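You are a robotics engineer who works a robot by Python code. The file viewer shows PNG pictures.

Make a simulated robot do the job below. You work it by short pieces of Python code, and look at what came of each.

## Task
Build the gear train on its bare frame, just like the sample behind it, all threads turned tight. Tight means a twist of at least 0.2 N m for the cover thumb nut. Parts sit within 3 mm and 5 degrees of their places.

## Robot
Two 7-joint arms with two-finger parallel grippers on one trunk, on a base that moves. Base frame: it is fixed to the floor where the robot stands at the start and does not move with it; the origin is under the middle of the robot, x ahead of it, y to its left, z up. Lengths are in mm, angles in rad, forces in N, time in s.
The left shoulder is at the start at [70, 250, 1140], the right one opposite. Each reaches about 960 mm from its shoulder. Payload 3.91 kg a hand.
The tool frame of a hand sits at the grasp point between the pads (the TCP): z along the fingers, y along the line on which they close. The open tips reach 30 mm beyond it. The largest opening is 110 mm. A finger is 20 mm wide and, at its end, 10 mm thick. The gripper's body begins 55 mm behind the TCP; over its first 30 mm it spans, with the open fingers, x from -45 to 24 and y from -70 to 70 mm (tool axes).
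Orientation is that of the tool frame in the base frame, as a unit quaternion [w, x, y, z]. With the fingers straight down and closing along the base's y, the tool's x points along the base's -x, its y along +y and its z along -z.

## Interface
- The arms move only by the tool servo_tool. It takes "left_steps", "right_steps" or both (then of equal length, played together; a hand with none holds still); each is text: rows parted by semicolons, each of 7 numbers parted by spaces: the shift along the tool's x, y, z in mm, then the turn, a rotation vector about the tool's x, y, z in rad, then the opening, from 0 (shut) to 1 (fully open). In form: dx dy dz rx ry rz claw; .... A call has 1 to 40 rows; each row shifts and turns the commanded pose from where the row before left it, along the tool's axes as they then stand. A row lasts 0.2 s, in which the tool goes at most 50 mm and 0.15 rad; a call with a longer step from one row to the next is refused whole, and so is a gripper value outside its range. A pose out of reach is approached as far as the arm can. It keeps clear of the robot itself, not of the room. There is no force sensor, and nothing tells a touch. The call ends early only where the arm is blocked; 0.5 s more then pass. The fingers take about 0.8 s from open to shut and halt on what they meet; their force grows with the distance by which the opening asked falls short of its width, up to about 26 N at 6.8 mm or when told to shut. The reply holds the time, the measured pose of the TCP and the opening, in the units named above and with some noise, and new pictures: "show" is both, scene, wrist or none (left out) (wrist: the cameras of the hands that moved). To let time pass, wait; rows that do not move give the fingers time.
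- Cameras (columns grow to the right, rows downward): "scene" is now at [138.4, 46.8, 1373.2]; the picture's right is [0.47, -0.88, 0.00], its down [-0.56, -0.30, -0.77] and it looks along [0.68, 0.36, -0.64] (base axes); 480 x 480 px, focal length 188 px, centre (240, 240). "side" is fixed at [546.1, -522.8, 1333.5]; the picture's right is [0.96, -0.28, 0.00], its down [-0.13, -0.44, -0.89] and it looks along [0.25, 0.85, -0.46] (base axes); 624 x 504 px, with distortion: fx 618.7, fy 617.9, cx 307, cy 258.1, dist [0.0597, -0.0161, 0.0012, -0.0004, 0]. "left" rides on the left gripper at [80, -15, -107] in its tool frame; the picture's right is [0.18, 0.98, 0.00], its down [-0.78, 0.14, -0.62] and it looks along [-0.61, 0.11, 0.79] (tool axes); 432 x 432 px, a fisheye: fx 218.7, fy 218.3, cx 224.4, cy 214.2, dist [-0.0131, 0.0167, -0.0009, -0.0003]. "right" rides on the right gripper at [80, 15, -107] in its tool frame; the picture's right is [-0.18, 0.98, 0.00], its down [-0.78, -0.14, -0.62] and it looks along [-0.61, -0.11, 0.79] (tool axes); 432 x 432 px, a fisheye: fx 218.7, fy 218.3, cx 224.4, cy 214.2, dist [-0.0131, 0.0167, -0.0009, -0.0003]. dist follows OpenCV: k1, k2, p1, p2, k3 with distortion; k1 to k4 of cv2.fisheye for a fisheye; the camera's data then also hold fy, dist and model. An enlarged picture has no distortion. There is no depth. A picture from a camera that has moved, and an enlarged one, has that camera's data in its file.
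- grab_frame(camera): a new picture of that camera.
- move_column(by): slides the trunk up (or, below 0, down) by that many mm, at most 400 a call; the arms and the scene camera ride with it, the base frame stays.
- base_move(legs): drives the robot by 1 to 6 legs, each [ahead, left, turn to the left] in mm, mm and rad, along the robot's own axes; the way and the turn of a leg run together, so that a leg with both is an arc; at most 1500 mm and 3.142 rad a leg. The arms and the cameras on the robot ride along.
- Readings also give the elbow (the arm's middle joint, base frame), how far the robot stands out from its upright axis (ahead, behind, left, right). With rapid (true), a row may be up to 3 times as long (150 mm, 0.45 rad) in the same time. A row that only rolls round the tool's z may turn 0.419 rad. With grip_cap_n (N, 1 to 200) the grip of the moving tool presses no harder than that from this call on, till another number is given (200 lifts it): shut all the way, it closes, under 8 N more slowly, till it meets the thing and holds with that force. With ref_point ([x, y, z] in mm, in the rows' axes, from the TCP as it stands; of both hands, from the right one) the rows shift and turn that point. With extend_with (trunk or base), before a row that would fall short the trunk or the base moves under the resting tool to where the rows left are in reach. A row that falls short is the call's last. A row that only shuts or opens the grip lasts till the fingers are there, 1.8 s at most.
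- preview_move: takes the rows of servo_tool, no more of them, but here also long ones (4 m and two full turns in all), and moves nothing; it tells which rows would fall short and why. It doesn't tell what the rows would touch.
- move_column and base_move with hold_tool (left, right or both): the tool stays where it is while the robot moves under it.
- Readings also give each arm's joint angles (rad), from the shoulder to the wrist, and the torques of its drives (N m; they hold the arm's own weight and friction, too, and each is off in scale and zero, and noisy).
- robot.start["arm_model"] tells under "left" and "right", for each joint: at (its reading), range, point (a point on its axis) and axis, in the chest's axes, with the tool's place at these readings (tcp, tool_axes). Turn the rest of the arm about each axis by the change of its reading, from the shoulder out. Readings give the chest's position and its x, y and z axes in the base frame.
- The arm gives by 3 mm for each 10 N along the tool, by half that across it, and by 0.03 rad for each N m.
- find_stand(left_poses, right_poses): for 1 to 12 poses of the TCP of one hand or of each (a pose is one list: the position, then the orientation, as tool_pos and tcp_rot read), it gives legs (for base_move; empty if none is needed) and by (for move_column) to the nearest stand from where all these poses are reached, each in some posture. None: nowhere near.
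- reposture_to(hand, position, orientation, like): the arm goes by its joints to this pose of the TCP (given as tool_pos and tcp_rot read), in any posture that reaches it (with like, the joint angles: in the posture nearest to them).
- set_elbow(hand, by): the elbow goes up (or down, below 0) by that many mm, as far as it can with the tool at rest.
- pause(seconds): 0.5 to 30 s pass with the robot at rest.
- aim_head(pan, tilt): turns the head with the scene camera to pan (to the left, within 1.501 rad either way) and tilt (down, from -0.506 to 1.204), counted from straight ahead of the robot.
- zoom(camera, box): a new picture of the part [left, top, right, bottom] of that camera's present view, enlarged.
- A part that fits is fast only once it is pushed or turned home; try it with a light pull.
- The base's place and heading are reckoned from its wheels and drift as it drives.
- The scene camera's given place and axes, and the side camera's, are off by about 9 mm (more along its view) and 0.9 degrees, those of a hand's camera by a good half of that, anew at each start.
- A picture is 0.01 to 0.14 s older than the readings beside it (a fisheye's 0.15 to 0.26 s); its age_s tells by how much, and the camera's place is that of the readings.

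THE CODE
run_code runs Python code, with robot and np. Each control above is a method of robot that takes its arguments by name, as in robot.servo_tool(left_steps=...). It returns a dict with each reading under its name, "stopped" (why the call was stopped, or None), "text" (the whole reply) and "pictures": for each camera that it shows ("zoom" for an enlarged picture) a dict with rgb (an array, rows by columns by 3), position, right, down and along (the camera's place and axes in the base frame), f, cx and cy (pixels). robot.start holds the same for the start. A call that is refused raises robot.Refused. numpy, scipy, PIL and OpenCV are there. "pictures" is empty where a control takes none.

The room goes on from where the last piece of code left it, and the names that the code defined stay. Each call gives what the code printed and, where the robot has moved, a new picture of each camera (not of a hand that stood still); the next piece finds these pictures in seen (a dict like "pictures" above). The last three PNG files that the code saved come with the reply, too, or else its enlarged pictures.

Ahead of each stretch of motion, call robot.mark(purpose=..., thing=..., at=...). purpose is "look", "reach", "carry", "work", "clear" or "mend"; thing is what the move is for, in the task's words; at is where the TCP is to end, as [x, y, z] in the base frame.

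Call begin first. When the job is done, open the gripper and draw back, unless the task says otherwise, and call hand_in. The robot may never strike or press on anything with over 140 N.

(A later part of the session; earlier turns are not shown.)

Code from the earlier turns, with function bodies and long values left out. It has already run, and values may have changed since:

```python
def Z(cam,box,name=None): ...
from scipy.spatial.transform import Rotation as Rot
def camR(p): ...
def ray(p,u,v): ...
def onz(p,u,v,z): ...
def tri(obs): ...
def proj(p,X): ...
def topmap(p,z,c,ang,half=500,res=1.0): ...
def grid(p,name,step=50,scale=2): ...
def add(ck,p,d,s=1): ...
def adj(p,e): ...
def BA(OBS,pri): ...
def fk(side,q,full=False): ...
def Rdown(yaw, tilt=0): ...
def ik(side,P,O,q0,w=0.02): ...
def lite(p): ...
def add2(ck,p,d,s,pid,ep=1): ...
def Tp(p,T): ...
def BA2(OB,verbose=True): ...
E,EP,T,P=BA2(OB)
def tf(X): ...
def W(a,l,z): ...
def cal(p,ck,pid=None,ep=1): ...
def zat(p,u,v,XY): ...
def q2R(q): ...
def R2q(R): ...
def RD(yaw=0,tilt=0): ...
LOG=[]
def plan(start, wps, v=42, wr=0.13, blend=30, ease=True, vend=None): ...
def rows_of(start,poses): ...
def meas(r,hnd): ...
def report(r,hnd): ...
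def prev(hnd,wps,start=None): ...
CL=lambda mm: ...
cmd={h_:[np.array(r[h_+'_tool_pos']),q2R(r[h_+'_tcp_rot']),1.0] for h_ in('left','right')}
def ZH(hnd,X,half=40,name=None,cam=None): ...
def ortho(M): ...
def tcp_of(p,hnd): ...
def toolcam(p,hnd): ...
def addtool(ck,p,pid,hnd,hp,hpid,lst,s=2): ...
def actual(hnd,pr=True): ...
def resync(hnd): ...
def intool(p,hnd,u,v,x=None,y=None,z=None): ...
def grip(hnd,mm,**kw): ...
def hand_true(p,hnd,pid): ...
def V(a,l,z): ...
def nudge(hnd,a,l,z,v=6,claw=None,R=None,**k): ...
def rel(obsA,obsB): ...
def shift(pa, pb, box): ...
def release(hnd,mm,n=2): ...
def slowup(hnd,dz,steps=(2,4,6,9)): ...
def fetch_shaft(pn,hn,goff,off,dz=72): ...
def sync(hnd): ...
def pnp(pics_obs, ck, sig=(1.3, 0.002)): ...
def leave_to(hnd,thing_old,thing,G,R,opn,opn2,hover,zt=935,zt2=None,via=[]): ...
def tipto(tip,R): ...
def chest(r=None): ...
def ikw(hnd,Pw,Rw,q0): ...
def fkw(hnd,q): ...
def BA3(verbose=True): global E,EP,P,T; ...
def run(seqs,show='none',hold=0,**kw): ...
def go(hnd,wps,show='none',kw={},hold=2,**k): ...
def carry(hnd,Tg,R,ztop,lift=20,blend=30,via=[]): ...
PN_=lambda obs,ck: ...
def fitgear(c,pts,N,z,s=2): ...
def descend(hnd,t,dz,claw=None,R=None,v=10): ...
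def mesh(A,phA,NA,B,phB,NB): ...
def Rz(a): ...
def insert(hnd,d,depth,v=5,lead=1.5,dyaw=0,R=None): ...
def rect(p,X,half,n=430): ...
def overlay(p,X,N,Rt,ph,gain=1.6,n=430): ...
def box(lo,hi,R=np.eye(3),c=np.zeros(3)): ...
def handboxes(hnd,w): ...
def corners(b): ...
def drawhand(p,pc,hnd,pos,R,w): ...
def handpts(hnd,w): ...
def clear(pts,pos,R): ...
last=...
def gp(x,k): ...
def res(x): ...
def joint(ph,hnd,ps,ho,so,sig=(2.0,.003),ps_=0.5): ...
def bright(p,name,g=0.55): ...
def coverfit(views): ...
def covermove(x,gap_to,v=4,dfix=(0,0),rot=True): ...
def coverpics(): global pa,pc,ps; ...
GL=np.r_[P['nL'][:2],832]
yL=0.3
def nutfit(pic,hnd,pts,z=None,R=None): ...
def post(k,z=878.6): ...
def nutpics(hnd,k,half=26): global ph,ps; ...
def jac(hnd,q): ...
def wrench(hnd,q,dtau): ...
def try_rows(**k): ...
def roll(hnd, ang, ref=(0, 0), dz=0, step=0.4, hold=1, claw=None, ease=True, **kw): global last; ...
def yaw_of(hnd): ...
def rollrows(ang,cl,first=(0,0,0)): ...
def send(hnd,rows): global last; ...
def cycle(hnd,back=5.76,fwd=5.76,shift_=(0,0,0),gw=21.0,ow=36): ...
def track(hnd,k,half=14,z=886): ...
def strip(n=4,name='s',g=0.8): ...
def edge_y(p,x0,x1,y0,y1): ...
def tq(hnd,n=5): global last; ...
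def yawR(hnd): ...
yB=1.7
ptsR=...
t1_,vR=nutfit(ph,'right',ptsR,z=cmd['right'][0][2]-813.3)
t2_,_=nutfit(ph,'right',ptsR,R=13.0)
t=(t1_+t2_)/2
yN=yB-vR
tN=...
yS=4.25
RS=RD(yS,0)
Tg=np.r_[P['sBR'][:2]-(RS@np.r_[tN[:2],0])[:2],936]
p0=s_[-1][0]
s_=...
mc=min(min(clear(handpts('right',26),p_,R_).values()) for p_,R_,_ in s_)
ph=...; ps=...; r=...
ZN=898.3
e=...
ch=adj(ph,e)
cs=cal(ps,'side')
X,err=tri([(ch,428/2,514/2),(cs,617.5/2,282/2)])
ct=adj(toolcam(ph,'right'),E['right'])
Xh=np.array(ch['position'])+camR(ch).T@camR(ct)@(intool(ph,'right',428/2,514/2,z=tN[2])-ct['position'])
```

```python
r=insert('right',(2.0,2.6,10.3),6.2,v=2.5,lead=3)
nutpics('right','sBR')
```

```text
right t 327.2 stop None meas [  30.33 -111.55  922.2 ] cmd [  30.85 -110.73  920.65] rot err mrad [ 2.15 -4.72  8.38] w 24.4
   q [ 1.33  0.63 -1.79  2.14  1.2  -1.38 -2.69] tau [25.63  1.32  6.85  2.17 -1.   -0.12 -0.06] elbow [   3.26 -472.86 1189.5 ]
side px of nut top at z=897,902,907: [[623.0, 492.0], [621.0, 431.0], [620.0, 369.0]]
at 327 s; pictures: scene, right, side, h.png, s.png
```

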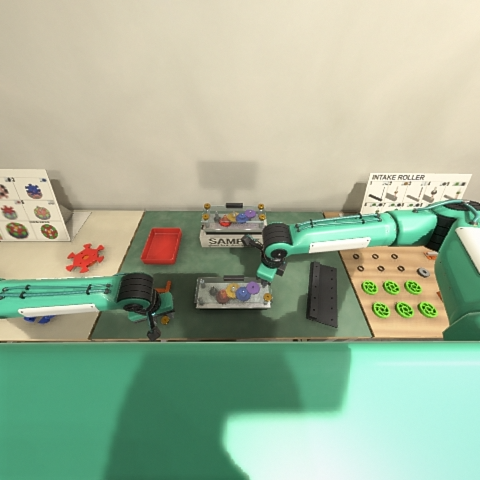

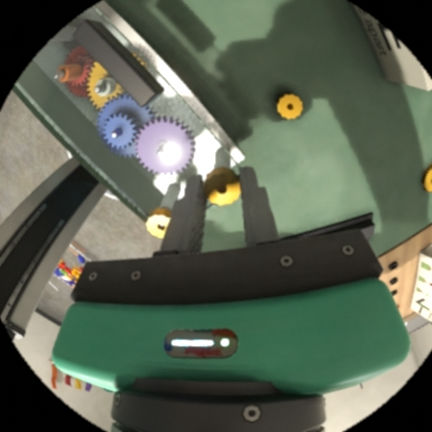

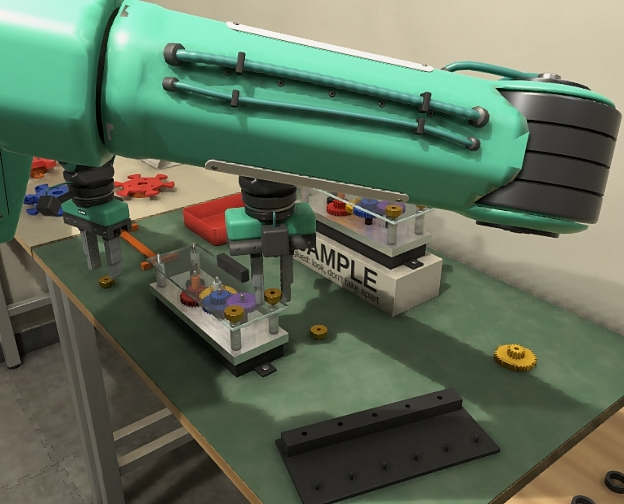

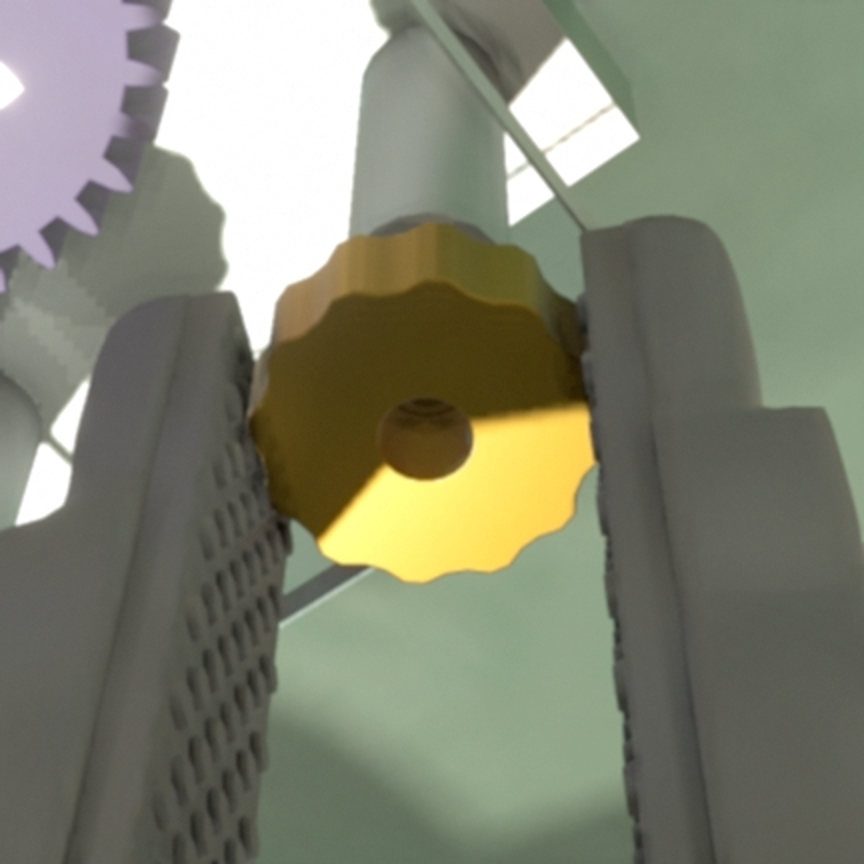

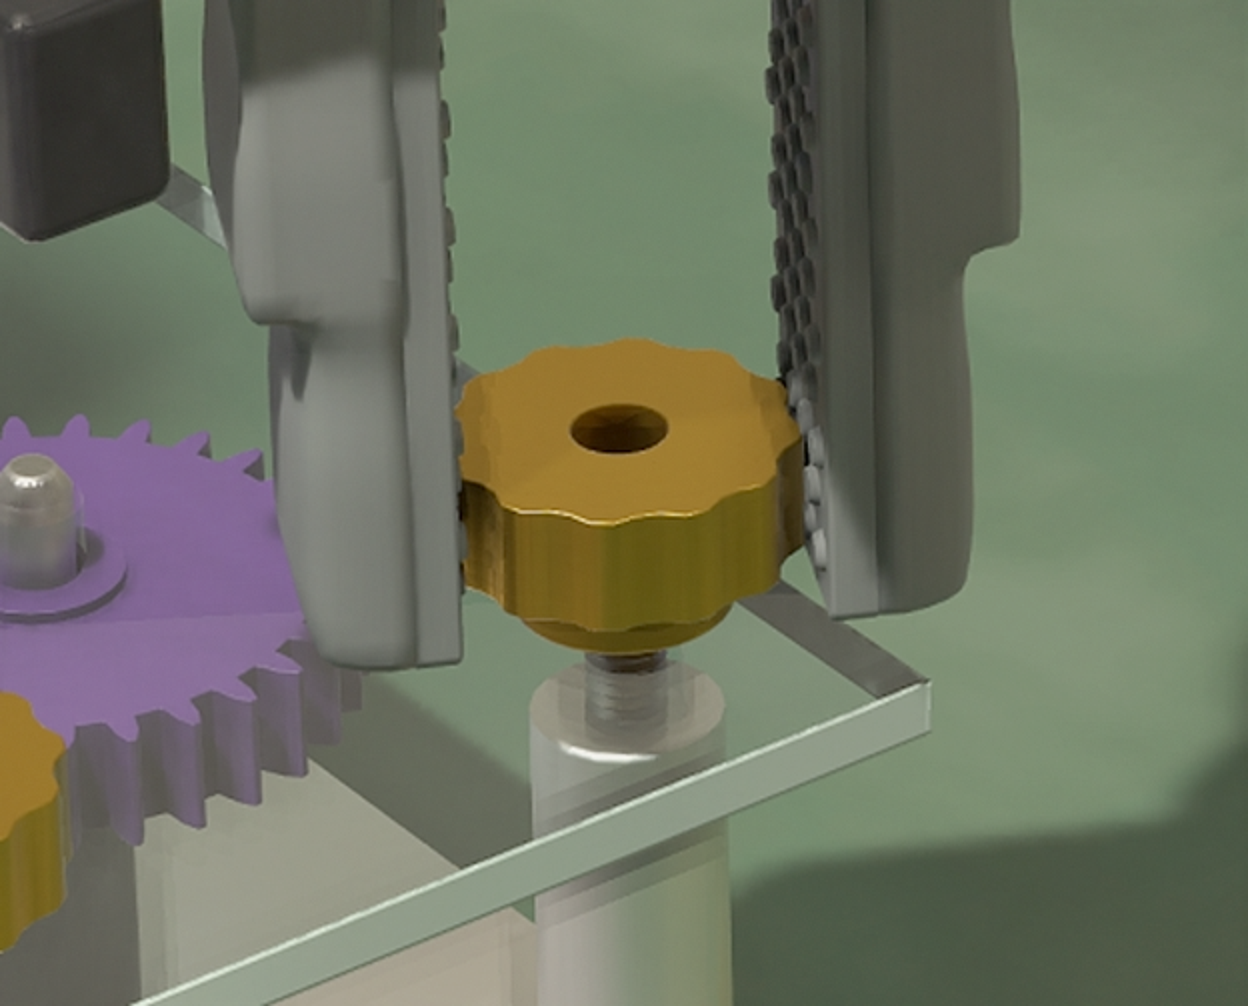

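```python
def first_stroke(hnd,ref,ang=5.76,press=1.3):
    global last
    rr=rollrows(ang,0,(0,0,press))
    r=robot.servo_tool(show='none',ref_point=[float(ref[0]),float(ref[1]),0.],**{hnd+'_steps':'; '.join('%.3f %.3f %.3f 0 0 %.5f %.4f'%t for t in rr)});last=r
    p,R,_=cmd[hnd];rp=np.r_[ref[:2],0.];R2=R@Rot.from_rotvec([0,0,ang]).as_matrix()
    cmd[hnd]=[p+R@rp-R2@rp+R@[0,0,press],R2,0];LOG.append(({k:v for k,v in r.items() if k!='pictures'},{k:list(v) for k,v in cmd.items()}))
    if r['stopped']: print('STOPPED',r['text'])
    report(r,hnd);return r
tr=[];track('right','sBR')
robot.mark(purpose='work',thing='cover thumb nut',at=list(cmd['right'][0]))
r=first_stroke('right',tN[:2]);track('right','sBR')
print([round(edge_y(p,305,325,230,345),2) for p in tr]);strip(2)
ph=ZH('right',P['sBR']+[0,0,8],45);bright(ph,'h',0.8)
```

```text
right t 330.8 stop None meas [  31.16 -111.88  921.6 ] cmd [  31.45 -110.84  919.35] rot err mrad [-0.44  0.64 10.66] w 24.4
   q [ 0.71  0.56 -1.08  2.14  0.93 -1.88  2.8 ] tau [20.32  2.78  6.74  4.03 -0.94  0.06  0.01] elbow [ -83.82 -448.05 1010.6 ]
[np.float64(290.33), np.float64(278.51)]
at 331 s; pictures: scene, right, side, s.png, h.png
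```

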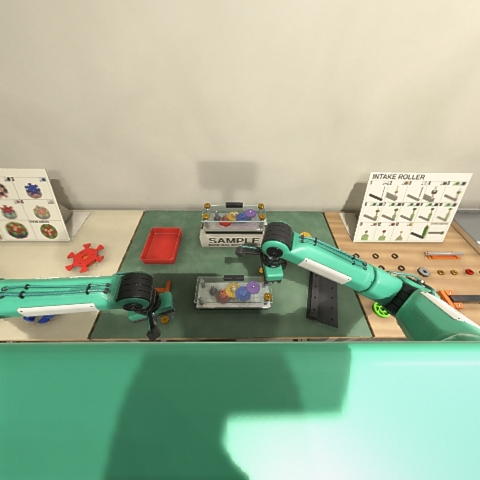

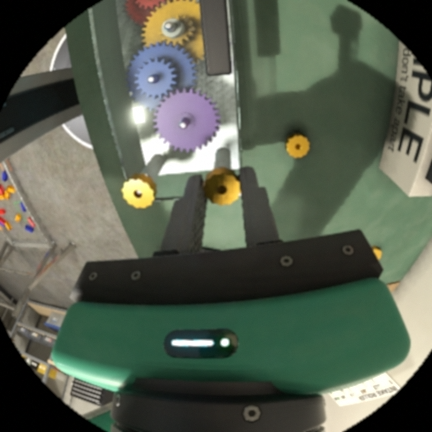

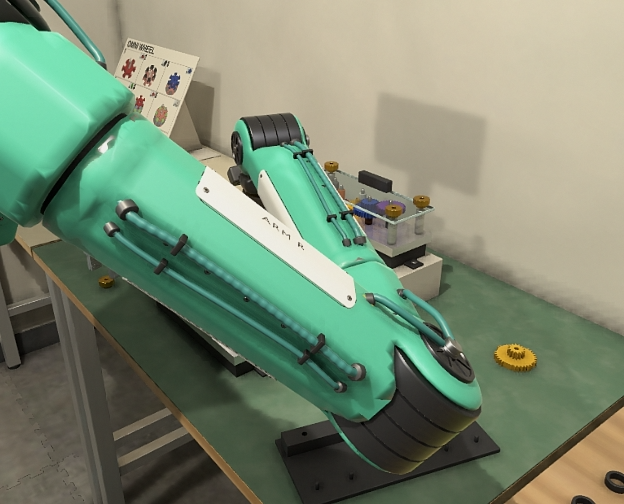

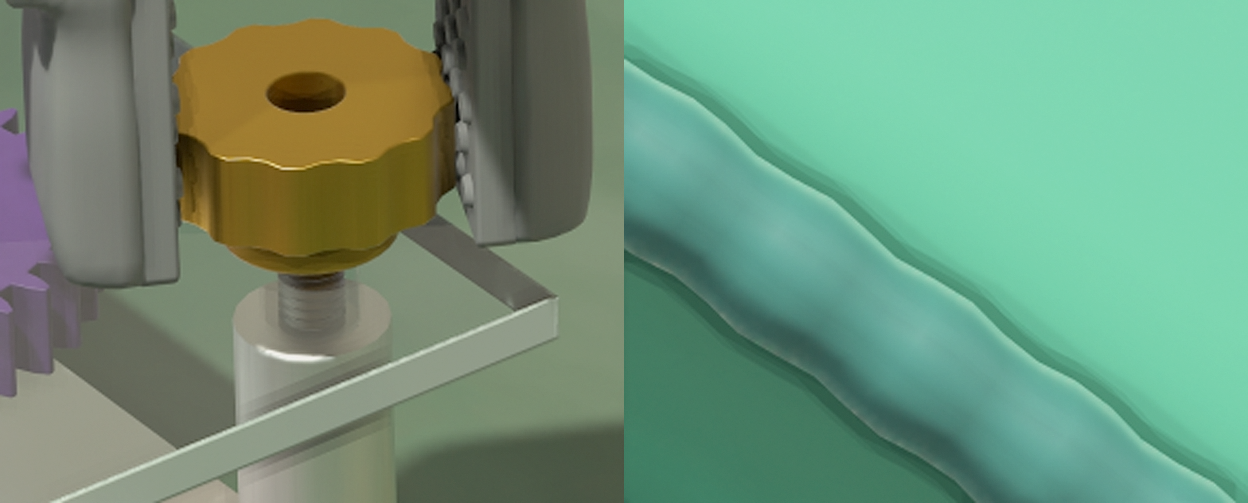

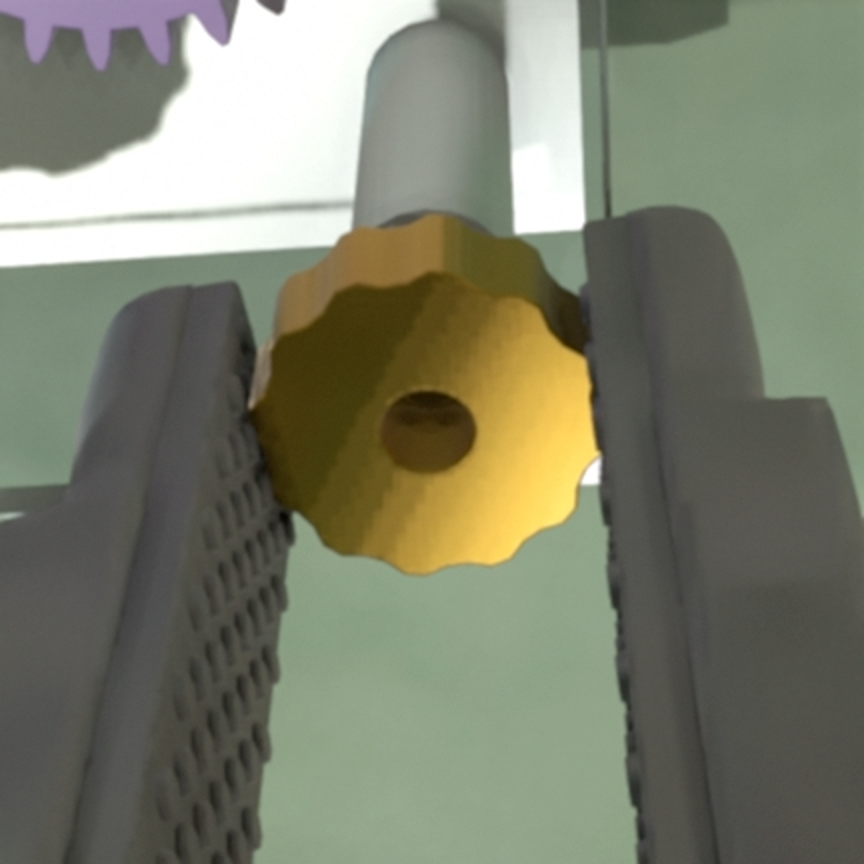

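```python
def unwind(hnd,ang,shift_=(0,0,0),ow=36): return [(0,0,0,0,CL(ow))]+rollrows(-ang,CL(ow),shift_)
def wind(ang,gw=21.0): return [(0,0,0,0,CL(gw))]+rollrows(ang,CL(gw))
def yel_edge(p,x0=300,x1=320):
    im=p['rgb'].astype(float)[:,x0:x1].mean(1);s_=(im[:,0]-im[:,2])/(im[:,0]+im[:,2]+1);ys=np.where(s_[150:380]>0.3)[0]
    if len(ys)==0: return None
    i=150+ys.max();return round(i+(s_[i]-0.3)/(s_[i]-s_[i+1]),1)
tr=tr[:1]
r=send('right',unwind('right',5.76,(tN[0],tN[1],0)));track('right','sBR');print([yel_edge(p) for p in tr])
for i in range(2):
    if r['stopped'] or yel_edge(tr[-1]) is None or yel_edge(tr[-1])-yel_edge(tr[-2])<6: break
    r=send('right',wind(5.76)+unwind('right',5.76));track('right','sBR');print([yel_edge(p) for p in tr])
strip(4)
```

```text
right t 334.9 stop None meas [  30.92 -110.6   917.2 ] cmd [  31.35 -109.66  919.34] rot err mrad [-4.17 -4.97 11.21] w 35.5
   q [ 1.41  0.61 -1.88  2.14  1.24 -1.32 -2.67] tau [25.89  1.31  9.26  3.73 -0.33 -0.05 -0.1 ] elbow [  14.75 -468.79 1211.8 ]
[np.float64(288.7), np.float64(282.9)]
at 335 s; pictures: scene, right, side, s.png
```

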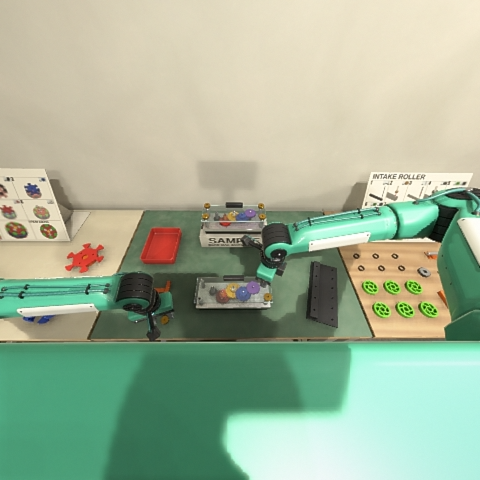

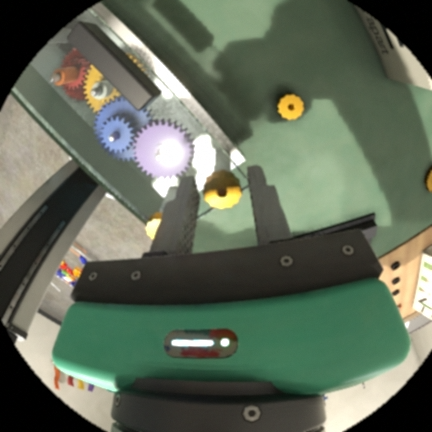

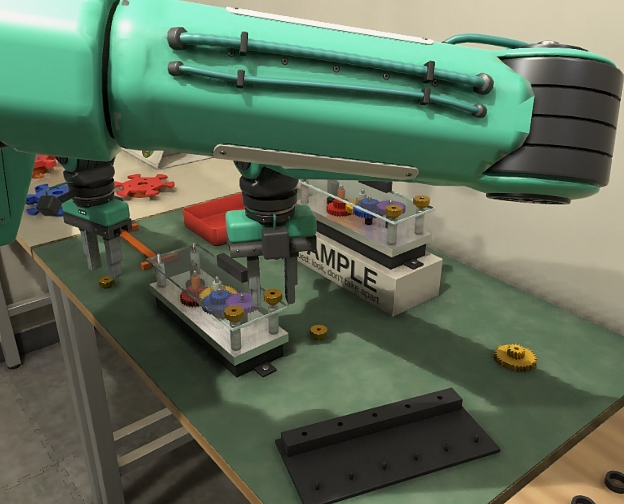

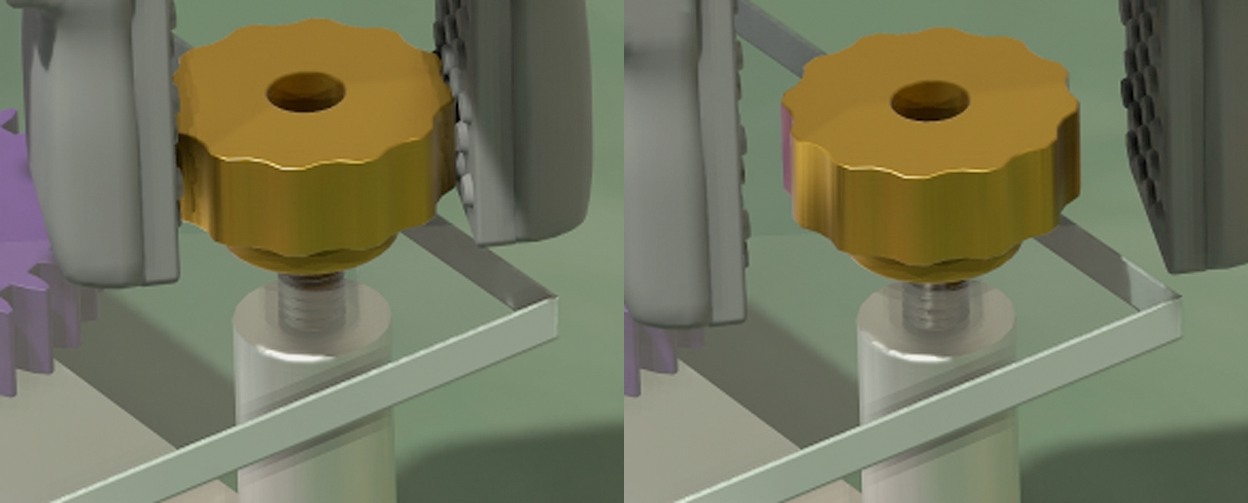

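```python
for i,b in enumerate((5.76,5.76,3.14)):
    r=send('right',wind(5.76)+unwind('right',b));track('right','sBR');print([yel_edge(p) for p in tr])
    if r['stopped']: break
    if i<2 and (yel_edge(tr[-1]) is None or yel_edge(tr[-1])-yel_edge(tr[-2])<5): break
strip(4)
```

```text
right t 342.7 stop None meas [  30.45 -110.42  916.9 ] cmd [  31.35 -109.66  919.34] rot err mrad [-3.01 -2.4   5.55] w 35.5
   q [ 1.41  0.61 -1.88  2.14  1.24 -1.32 -2.66] tau [26.21  0.84  7.53  2.67 -0.4   0.15 -0.09] elbow [  14.75 -468.79 1211.8 ]
[np.float64(288.7), np.float64(282.9), np.float64(292.0)]
right t 350.5 stop None meas [  31.7  -110.27  918.8 ] cmd [  31.35 -109.66  919.34] rot err mrad [-2.76 -8.72  8.38] w 36.3
   q [ 1.41  0.6  -1.88  2.14  1.23 -1.32 -2.66] tau [27.4   0.78  8.76  4.14 -0.15 -0.13 -0.15] elbow [  12.88 -465.37 1212.1 ]
[np.float64(288.7), np.float64(282.9), np.float64(292.0), np.float64(300.8)]
right t 356.8 stop None meas [  30.82 -110.03  917.4 ] cmd [  31.35 -109.66  919.34] rot err mrad [-2.98 -6.11  5.04] w 35.9
   q [ 1.16  0.64 -1.59  2.14  1.13 -1.52 -0.12] tau [25.54  1.62  8.38  5.6  -0.17  0.   -0.1 ] elbow [ -17.31 -478.93 1135.  ]
[np.float64(288.7), np.float64(282.9), np.float64(292.0), np.float64(300.8), np.float64(309.5)]
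at 357 s; pictures: scene, right, side, s.png
```

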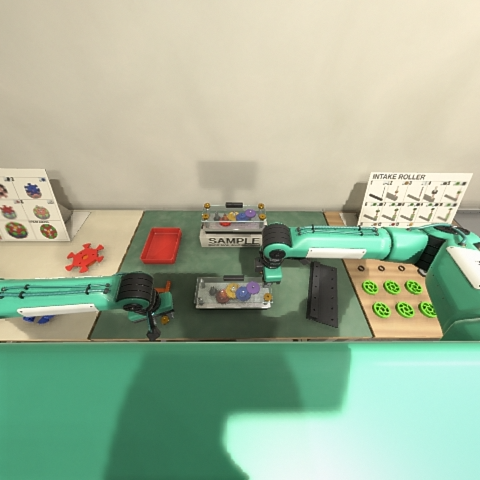

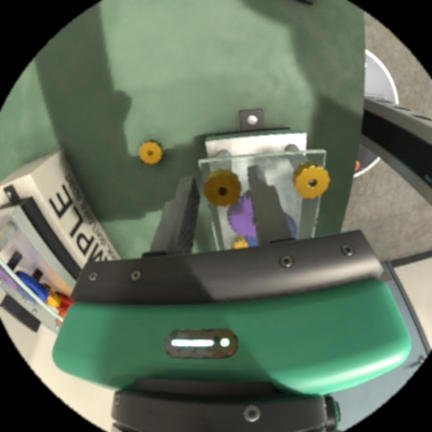

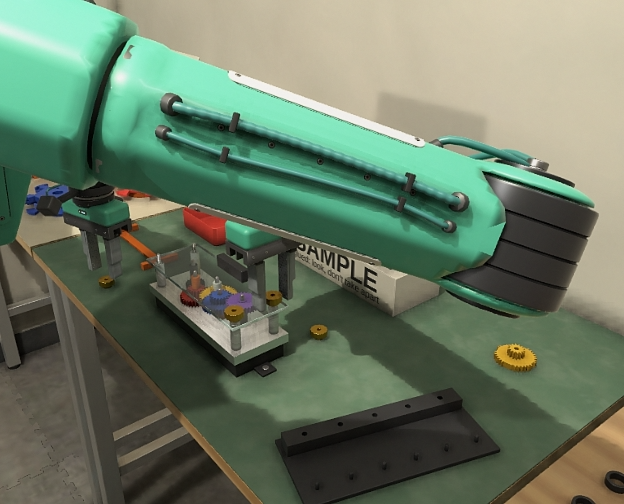

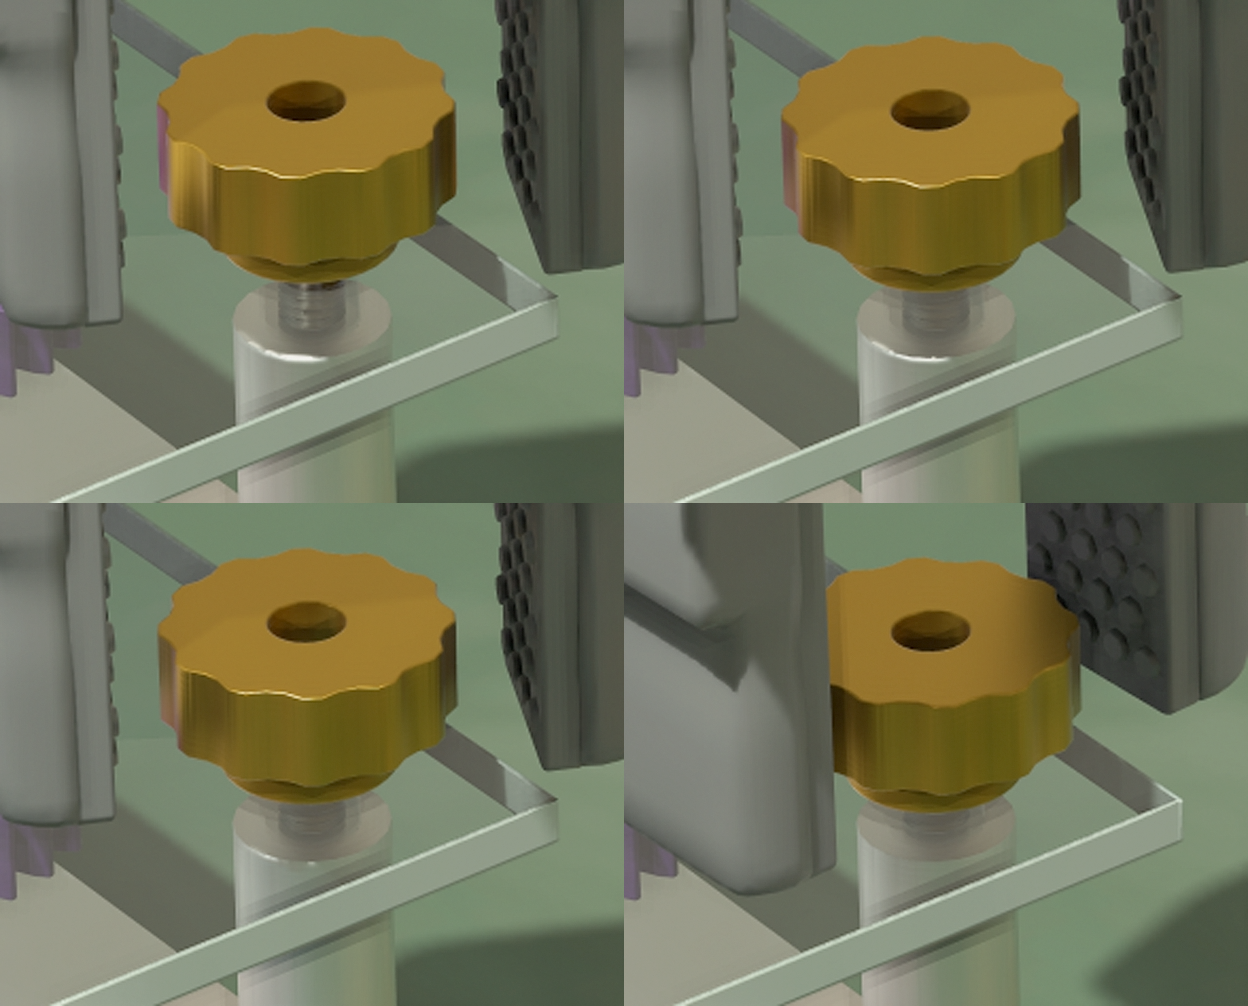

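```python
def lobephase(hnd,k,name=None,zt=898.3):
    p=ZH(hnd,post(k,zt),34)
    if name: bright(p,name,0.8)
    return p
r=send('right',[(0,0,0,0,0)]+rollrows(2.45,0)+[(0,0,0,0,0)]*2);pA=lobephase('right','sBR','a')
r=send('right',[(0,0,0,0.3,0),(0,0,0,0.35,0),(0,0,0,0.135,0)]+[(0,0,0,0,0)]*1);pB=lobephase('right','sBR','b')
```

```text
right t 359.4 stop None meas [  30.75 -109.68  917.2 ] cmd [  31.35 -109.66  919.34] rot err mrad [-2.57  1.29  6.48] w 24.6
   q [ 0.84  0.6  -1.24  2.13  1.   -1.77  2.19] tau [26.31  3.09 10.05  5.21 -1.22 -0.23  0.04] elbow [ -62.77 -465.82 1044.9 ]
right t 360.4 stop None meas [  31.46 -111.14  918.3 ] cmd [  31.35 -109.66  919.34] rot err mrad [-4.21  2.96 14.68] w 24.6
   q [ 0.72  0.56 -1.11  2.13  0.93 -1.87  2.9 ] tau [24.8   2.52  8.81  6.37 -1.4   0.37  0.23] elbow [ -83.21 -450.87 1016.7 ]
at 360 s; pictures: scene, right, side, a.png, b.png
```

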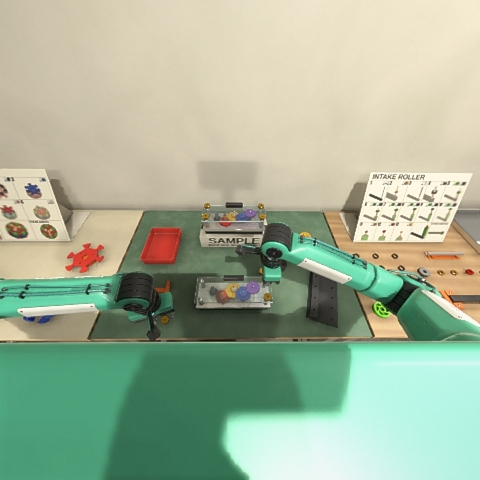

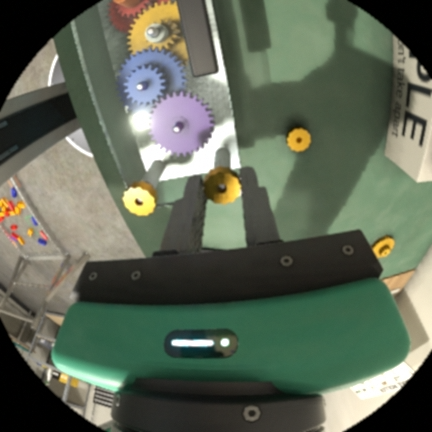

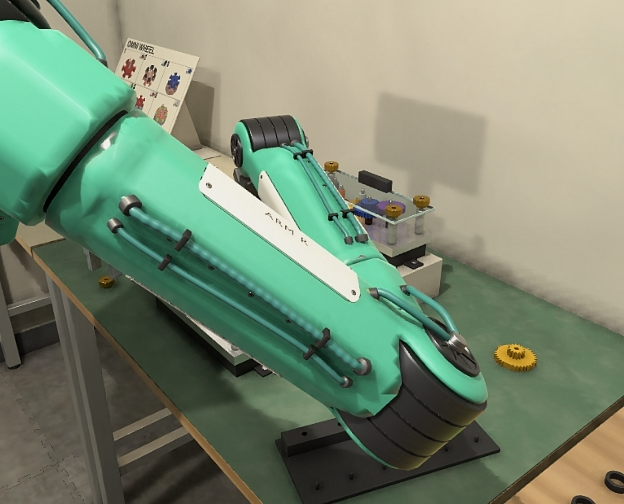

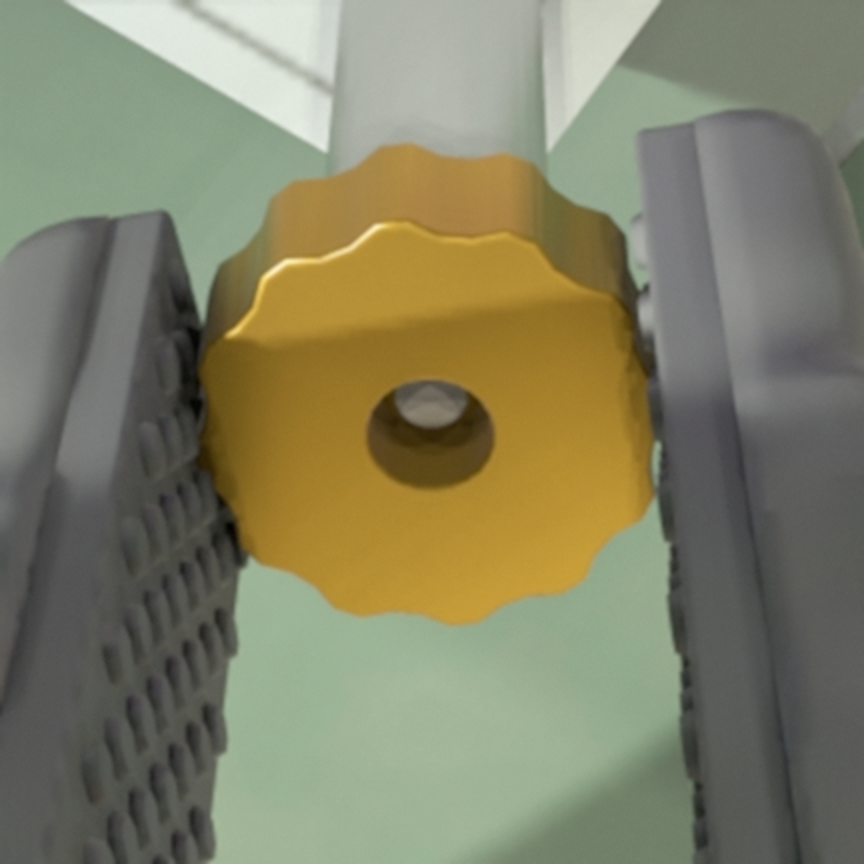

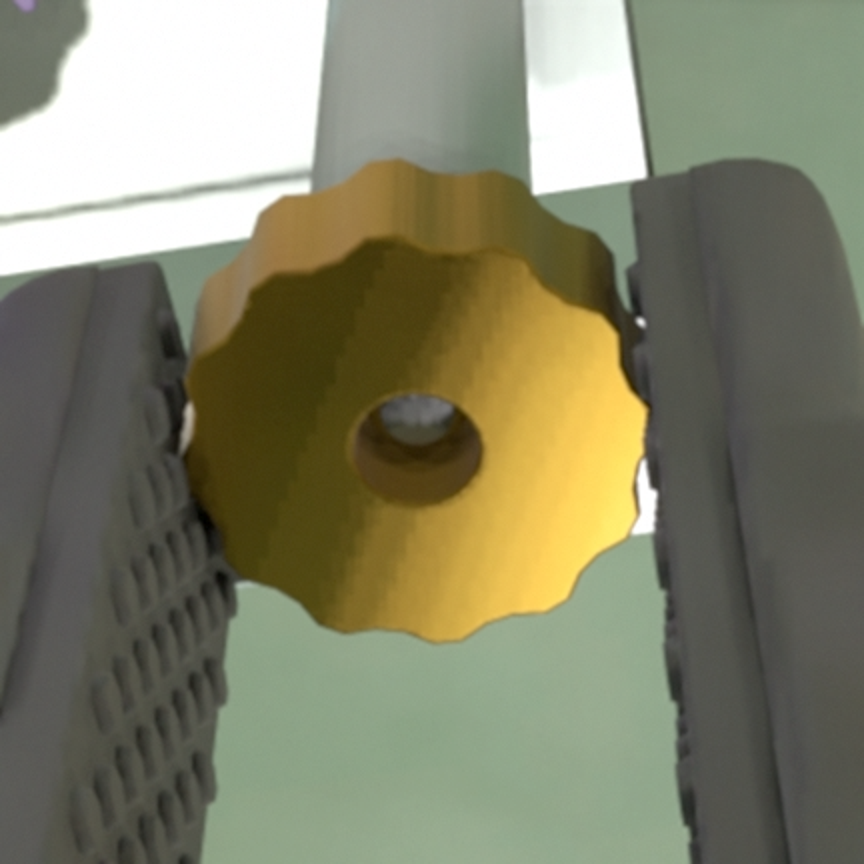

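```python
tq('right',3);pC=lobephase('right','sBR','c')
```

```text
j7 [0.14 0.13 0.04] mean 0.103 all [24.64  2.72  9.17  6.24 -1.36  0.51  0.1 ] q7 2.902 w 24.6
at 362 s; pictures: scene, side, c.png
```

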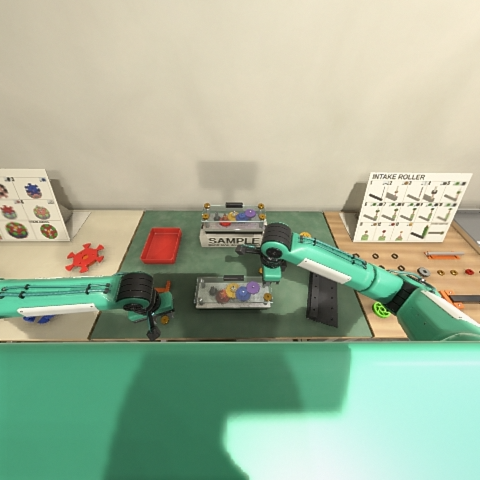

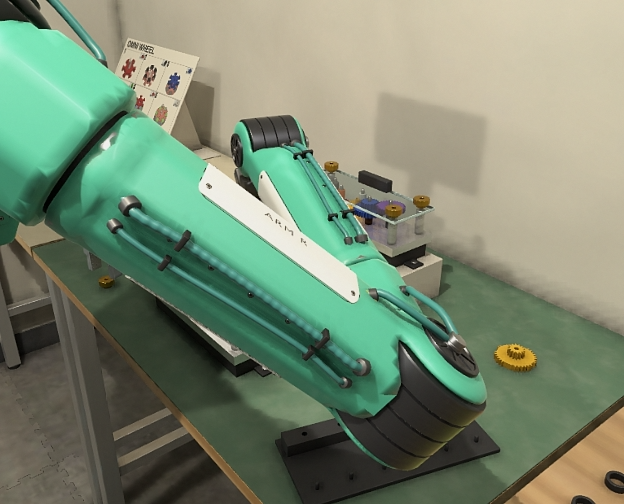

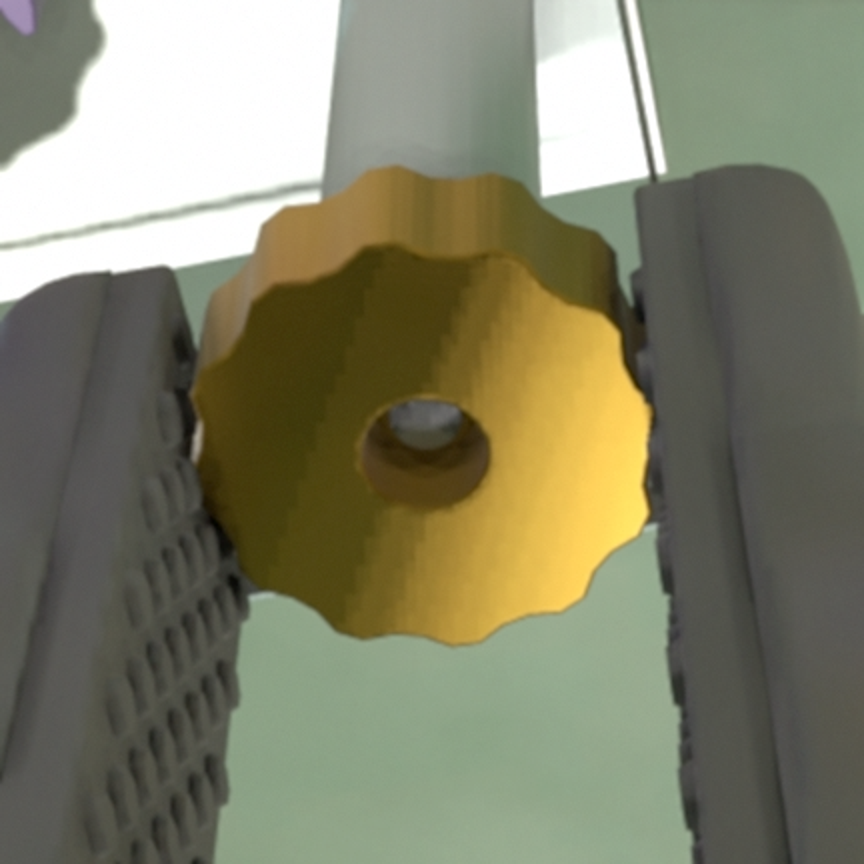

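```python
c=cmd['right'];y0=yawR('right');PK=W(40,-370,975)
wps=[(np.r_[c[0][:2],958],RD(y0+0.25,0),CL(36)),(PK,RD(0.2,0),CL(80))]
pl=plan(c,wps,wr=0.145);r=robot.preview_move(right_steps=rows_of(c,pl));print(len(pl),r['text'])
if r['text'].startswith('every'):
    robot.mark(purpose='clear',thing='cover thumb nut',at=list(PK))
    grip('right',36)
    r=go('right',wps,blend=25,wr=0.145,hold=0)
    track('right','sBR');print(yel_edge(tr[-1]));strip(2)
    sync('left');pl_=ZH('left',P['nL'],55,'l')
```

```text
15 every row is in reach
right t 362.6 stop None meas [  31.8  -111.92  917.8 ] cmd [  31.35 -109.66  919.34] rot err mrad [-2.04 -0.39  6.32] w 35.7
   q [ 0.72  0.56 -1.1   2.13  0.93 -1.86  2.9 ] tau [22.75  3.62  7.92  7.36 -0.46  0.03 -0.21] elbow [ -85.29 -450.69 1015.6 ]
right t 366.7 stop None meas [  42.52 -369.88  974.5 ] cmd [  40. -370.  975.] rot err mrad [ 1.82 -2.17  6.12] w 79.6
   q [ 0.89  1.3  -1.12  2.19  1.31 -1.49  0.64] tau [17.3   9.58  9.19  4.63 -0.45 -0.1  -0.11] elbow [-220.36 -633.78 1197.4 ]
None
  sync [-0.82 -0.55  0.26] [ 0.47 -0.46  0.46] diff [-0.99  2.29  1.92]
at 367 s; pictures: scene, right, side, s.png, l.png
```

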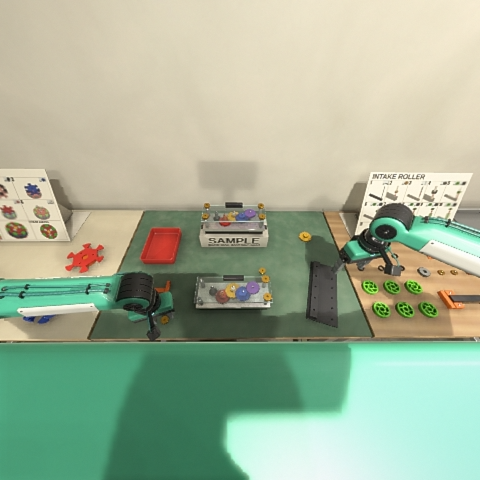

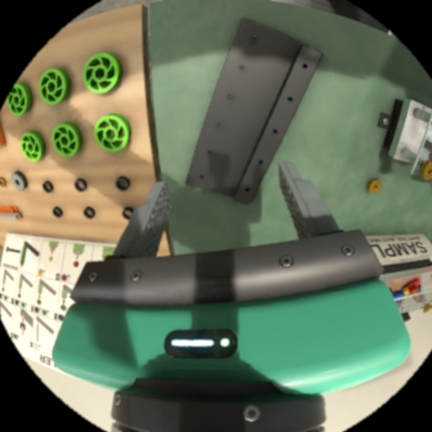

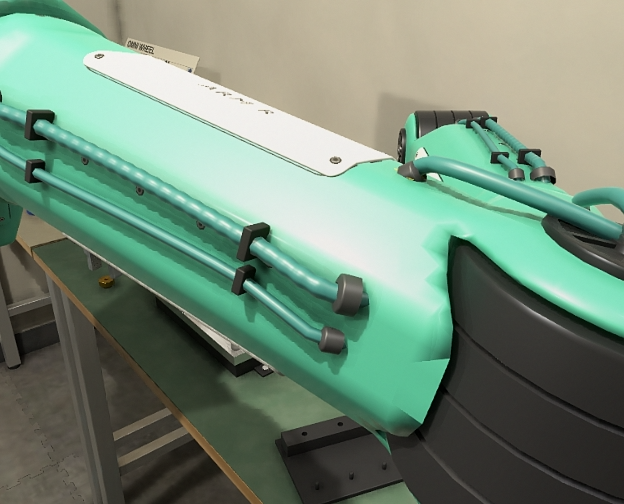

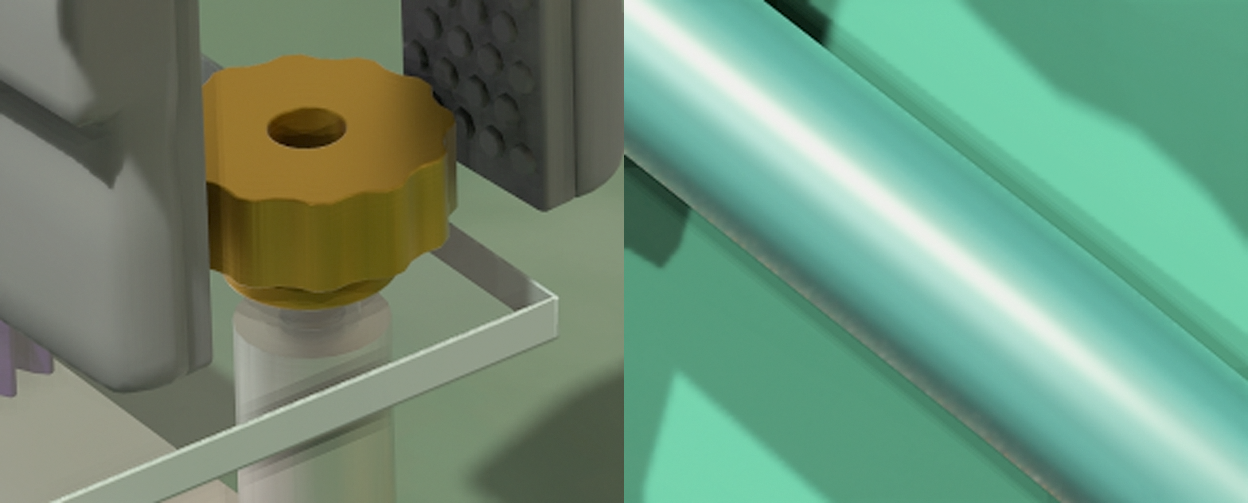

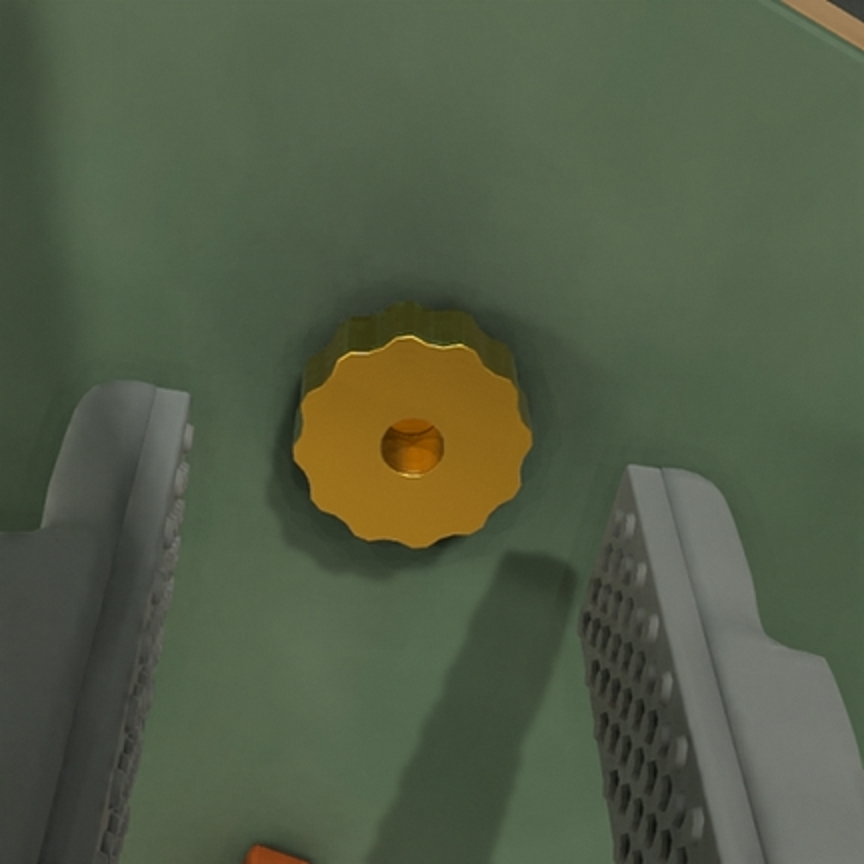

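```python
robot.mark(purpose='look',thing='cover thumb nut',at=list(cmd['right'][0]))
last=robot.set_elbow(hand='right',by=120);print(last['stopped'],tf(last['right_elbow']),last['right_joint angles'])
track('right','sBR');print(yel_edge(tr[-1]));strip(2)
sync('left');pl_=ZH('left',P['nL'],55,'l')
```

```text
None [-183.5  -622.64 1316.4 ] [1.998, 1.236, -2.388, 2.189, 1.44, -1.154, 0.712]
313.6
  sync [-0.02  0.21 -0.  ] [-0.11 -0.   -0.02] diff [-0.99  2.32  1.92]
at 369 s; pictures: scene, side, s.png, l.png
```

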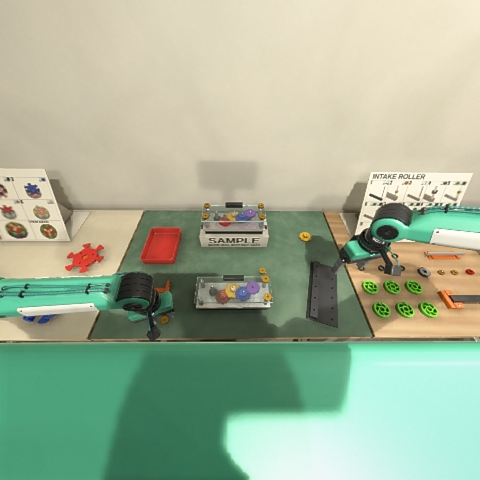

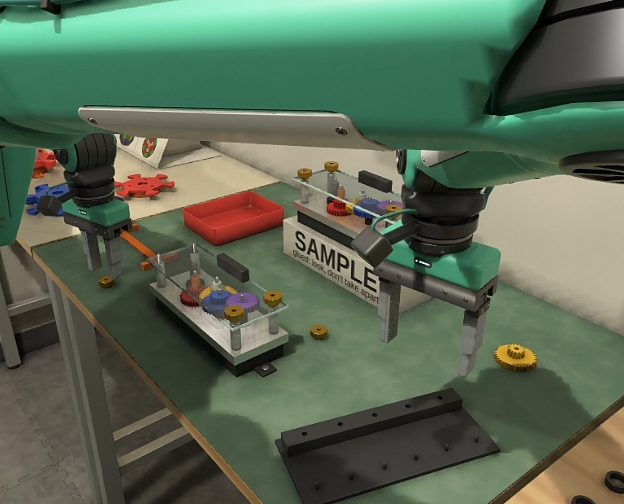

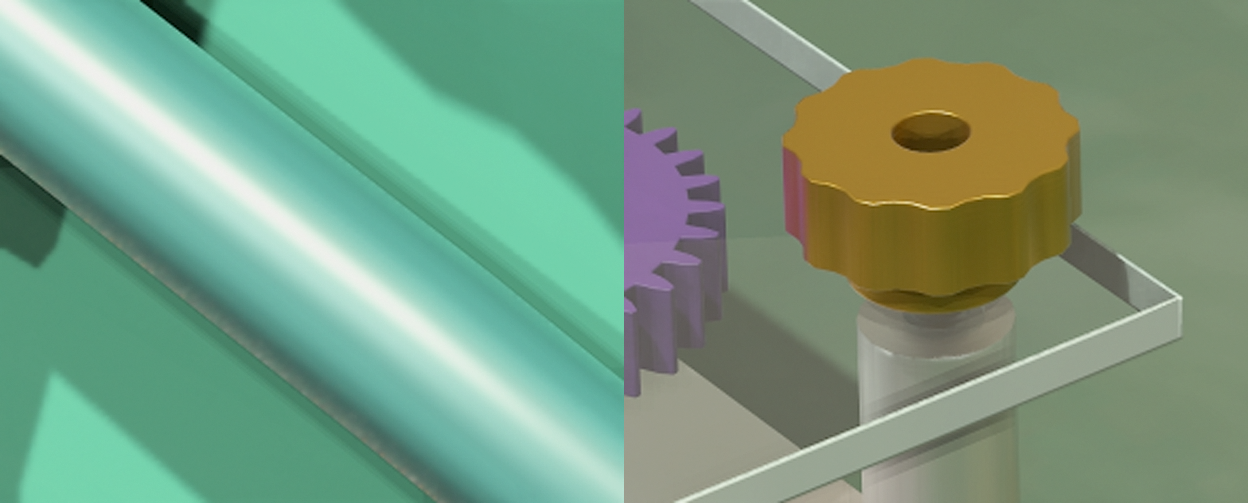

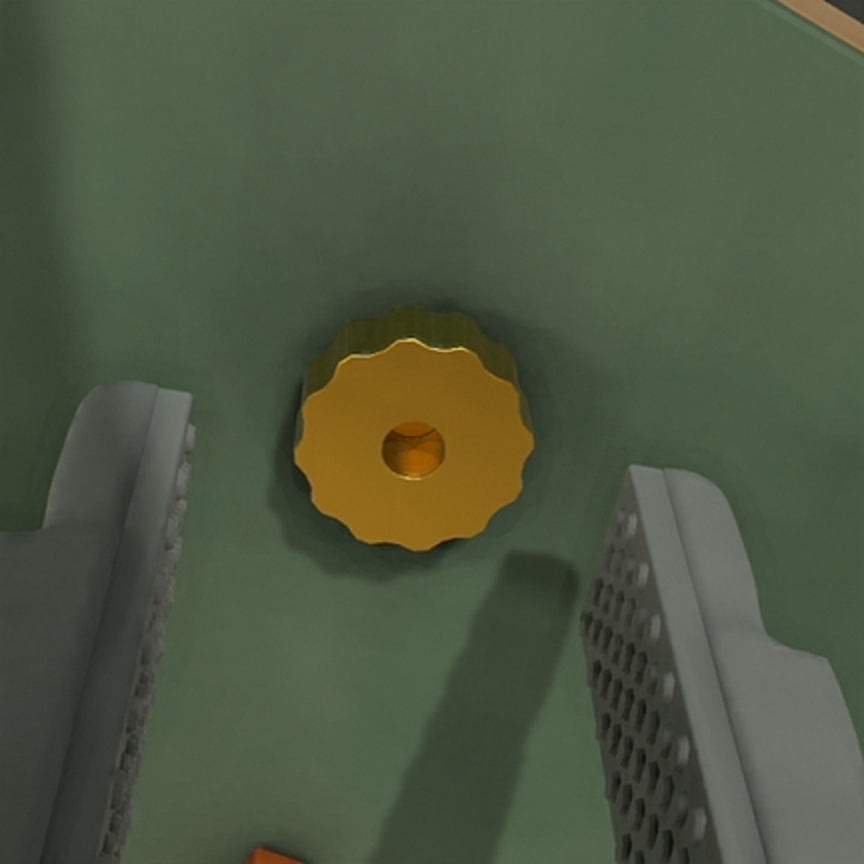

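```python
ptsL=[(408,338),(467,347),(514,384),(535,440),(524,494),(483,535),(424,551),(365,543),(318,508),(295,452),(306,396),(347,355)]
t1_,vL=nutfit(pl_,'left',ptsL,z=cmd['left'][0][2]-812.3);t2_,_=nutfit(pl_,'left',ptsL,R=13.03)
t=(t1_+t2_)/2
robot.mark(purpose='reach',thing='cover thumb nut',at=list(GL))
r=descend('left',[t[0],t[1],0],t[2]-20.3,claw=36,R=RD(yL,0))
r=grip('left',0)
ph=ZH('left',P['nL'],45,'h');ps=ZH('left',P['nL']+[0,0,3],22,'s',cam='side')
```

```text
nut in tool [-0.04  2.24 44.34] R 13.05 valley off 0.005 rad (coh 0.93)
  nut in tool [ 0.09  2.21 44.09] R 13.03 valley off 0.005 rad (coh 0.93)
left t 370.1 stop None meas [-74.56 230.03 833.3 ] cmd [-74.85 229.09 832.72] rot err mrad [ 1.85 -4.08 -0.88] w 35.8
   q [ 0.86  1.04 -1.67  2.33  0.79 -1.34  1.72] tau [11.45  4.84  1.33  8.02 -0.04 -0.04  0.12] elbow [-146.96  580.4  1125.1 ]
left t 370.7 stop None meas [-74.67 229.75 833.7 ] cmd [-74.85 229.09 832.72] rot err mrad [ 1.85 -4.08 -0.88] w 24.6
   q [ 0.86  1.04 -1.67  2.33  0.79 -1.34  1.72] tau [11.95  4.81  1.41  7.99  0.04 -0.04  0.12] elbow [-146.96  580.4  1125.1 ]
at 371 s; pictures: scene, left, side, h.png, s.png
```

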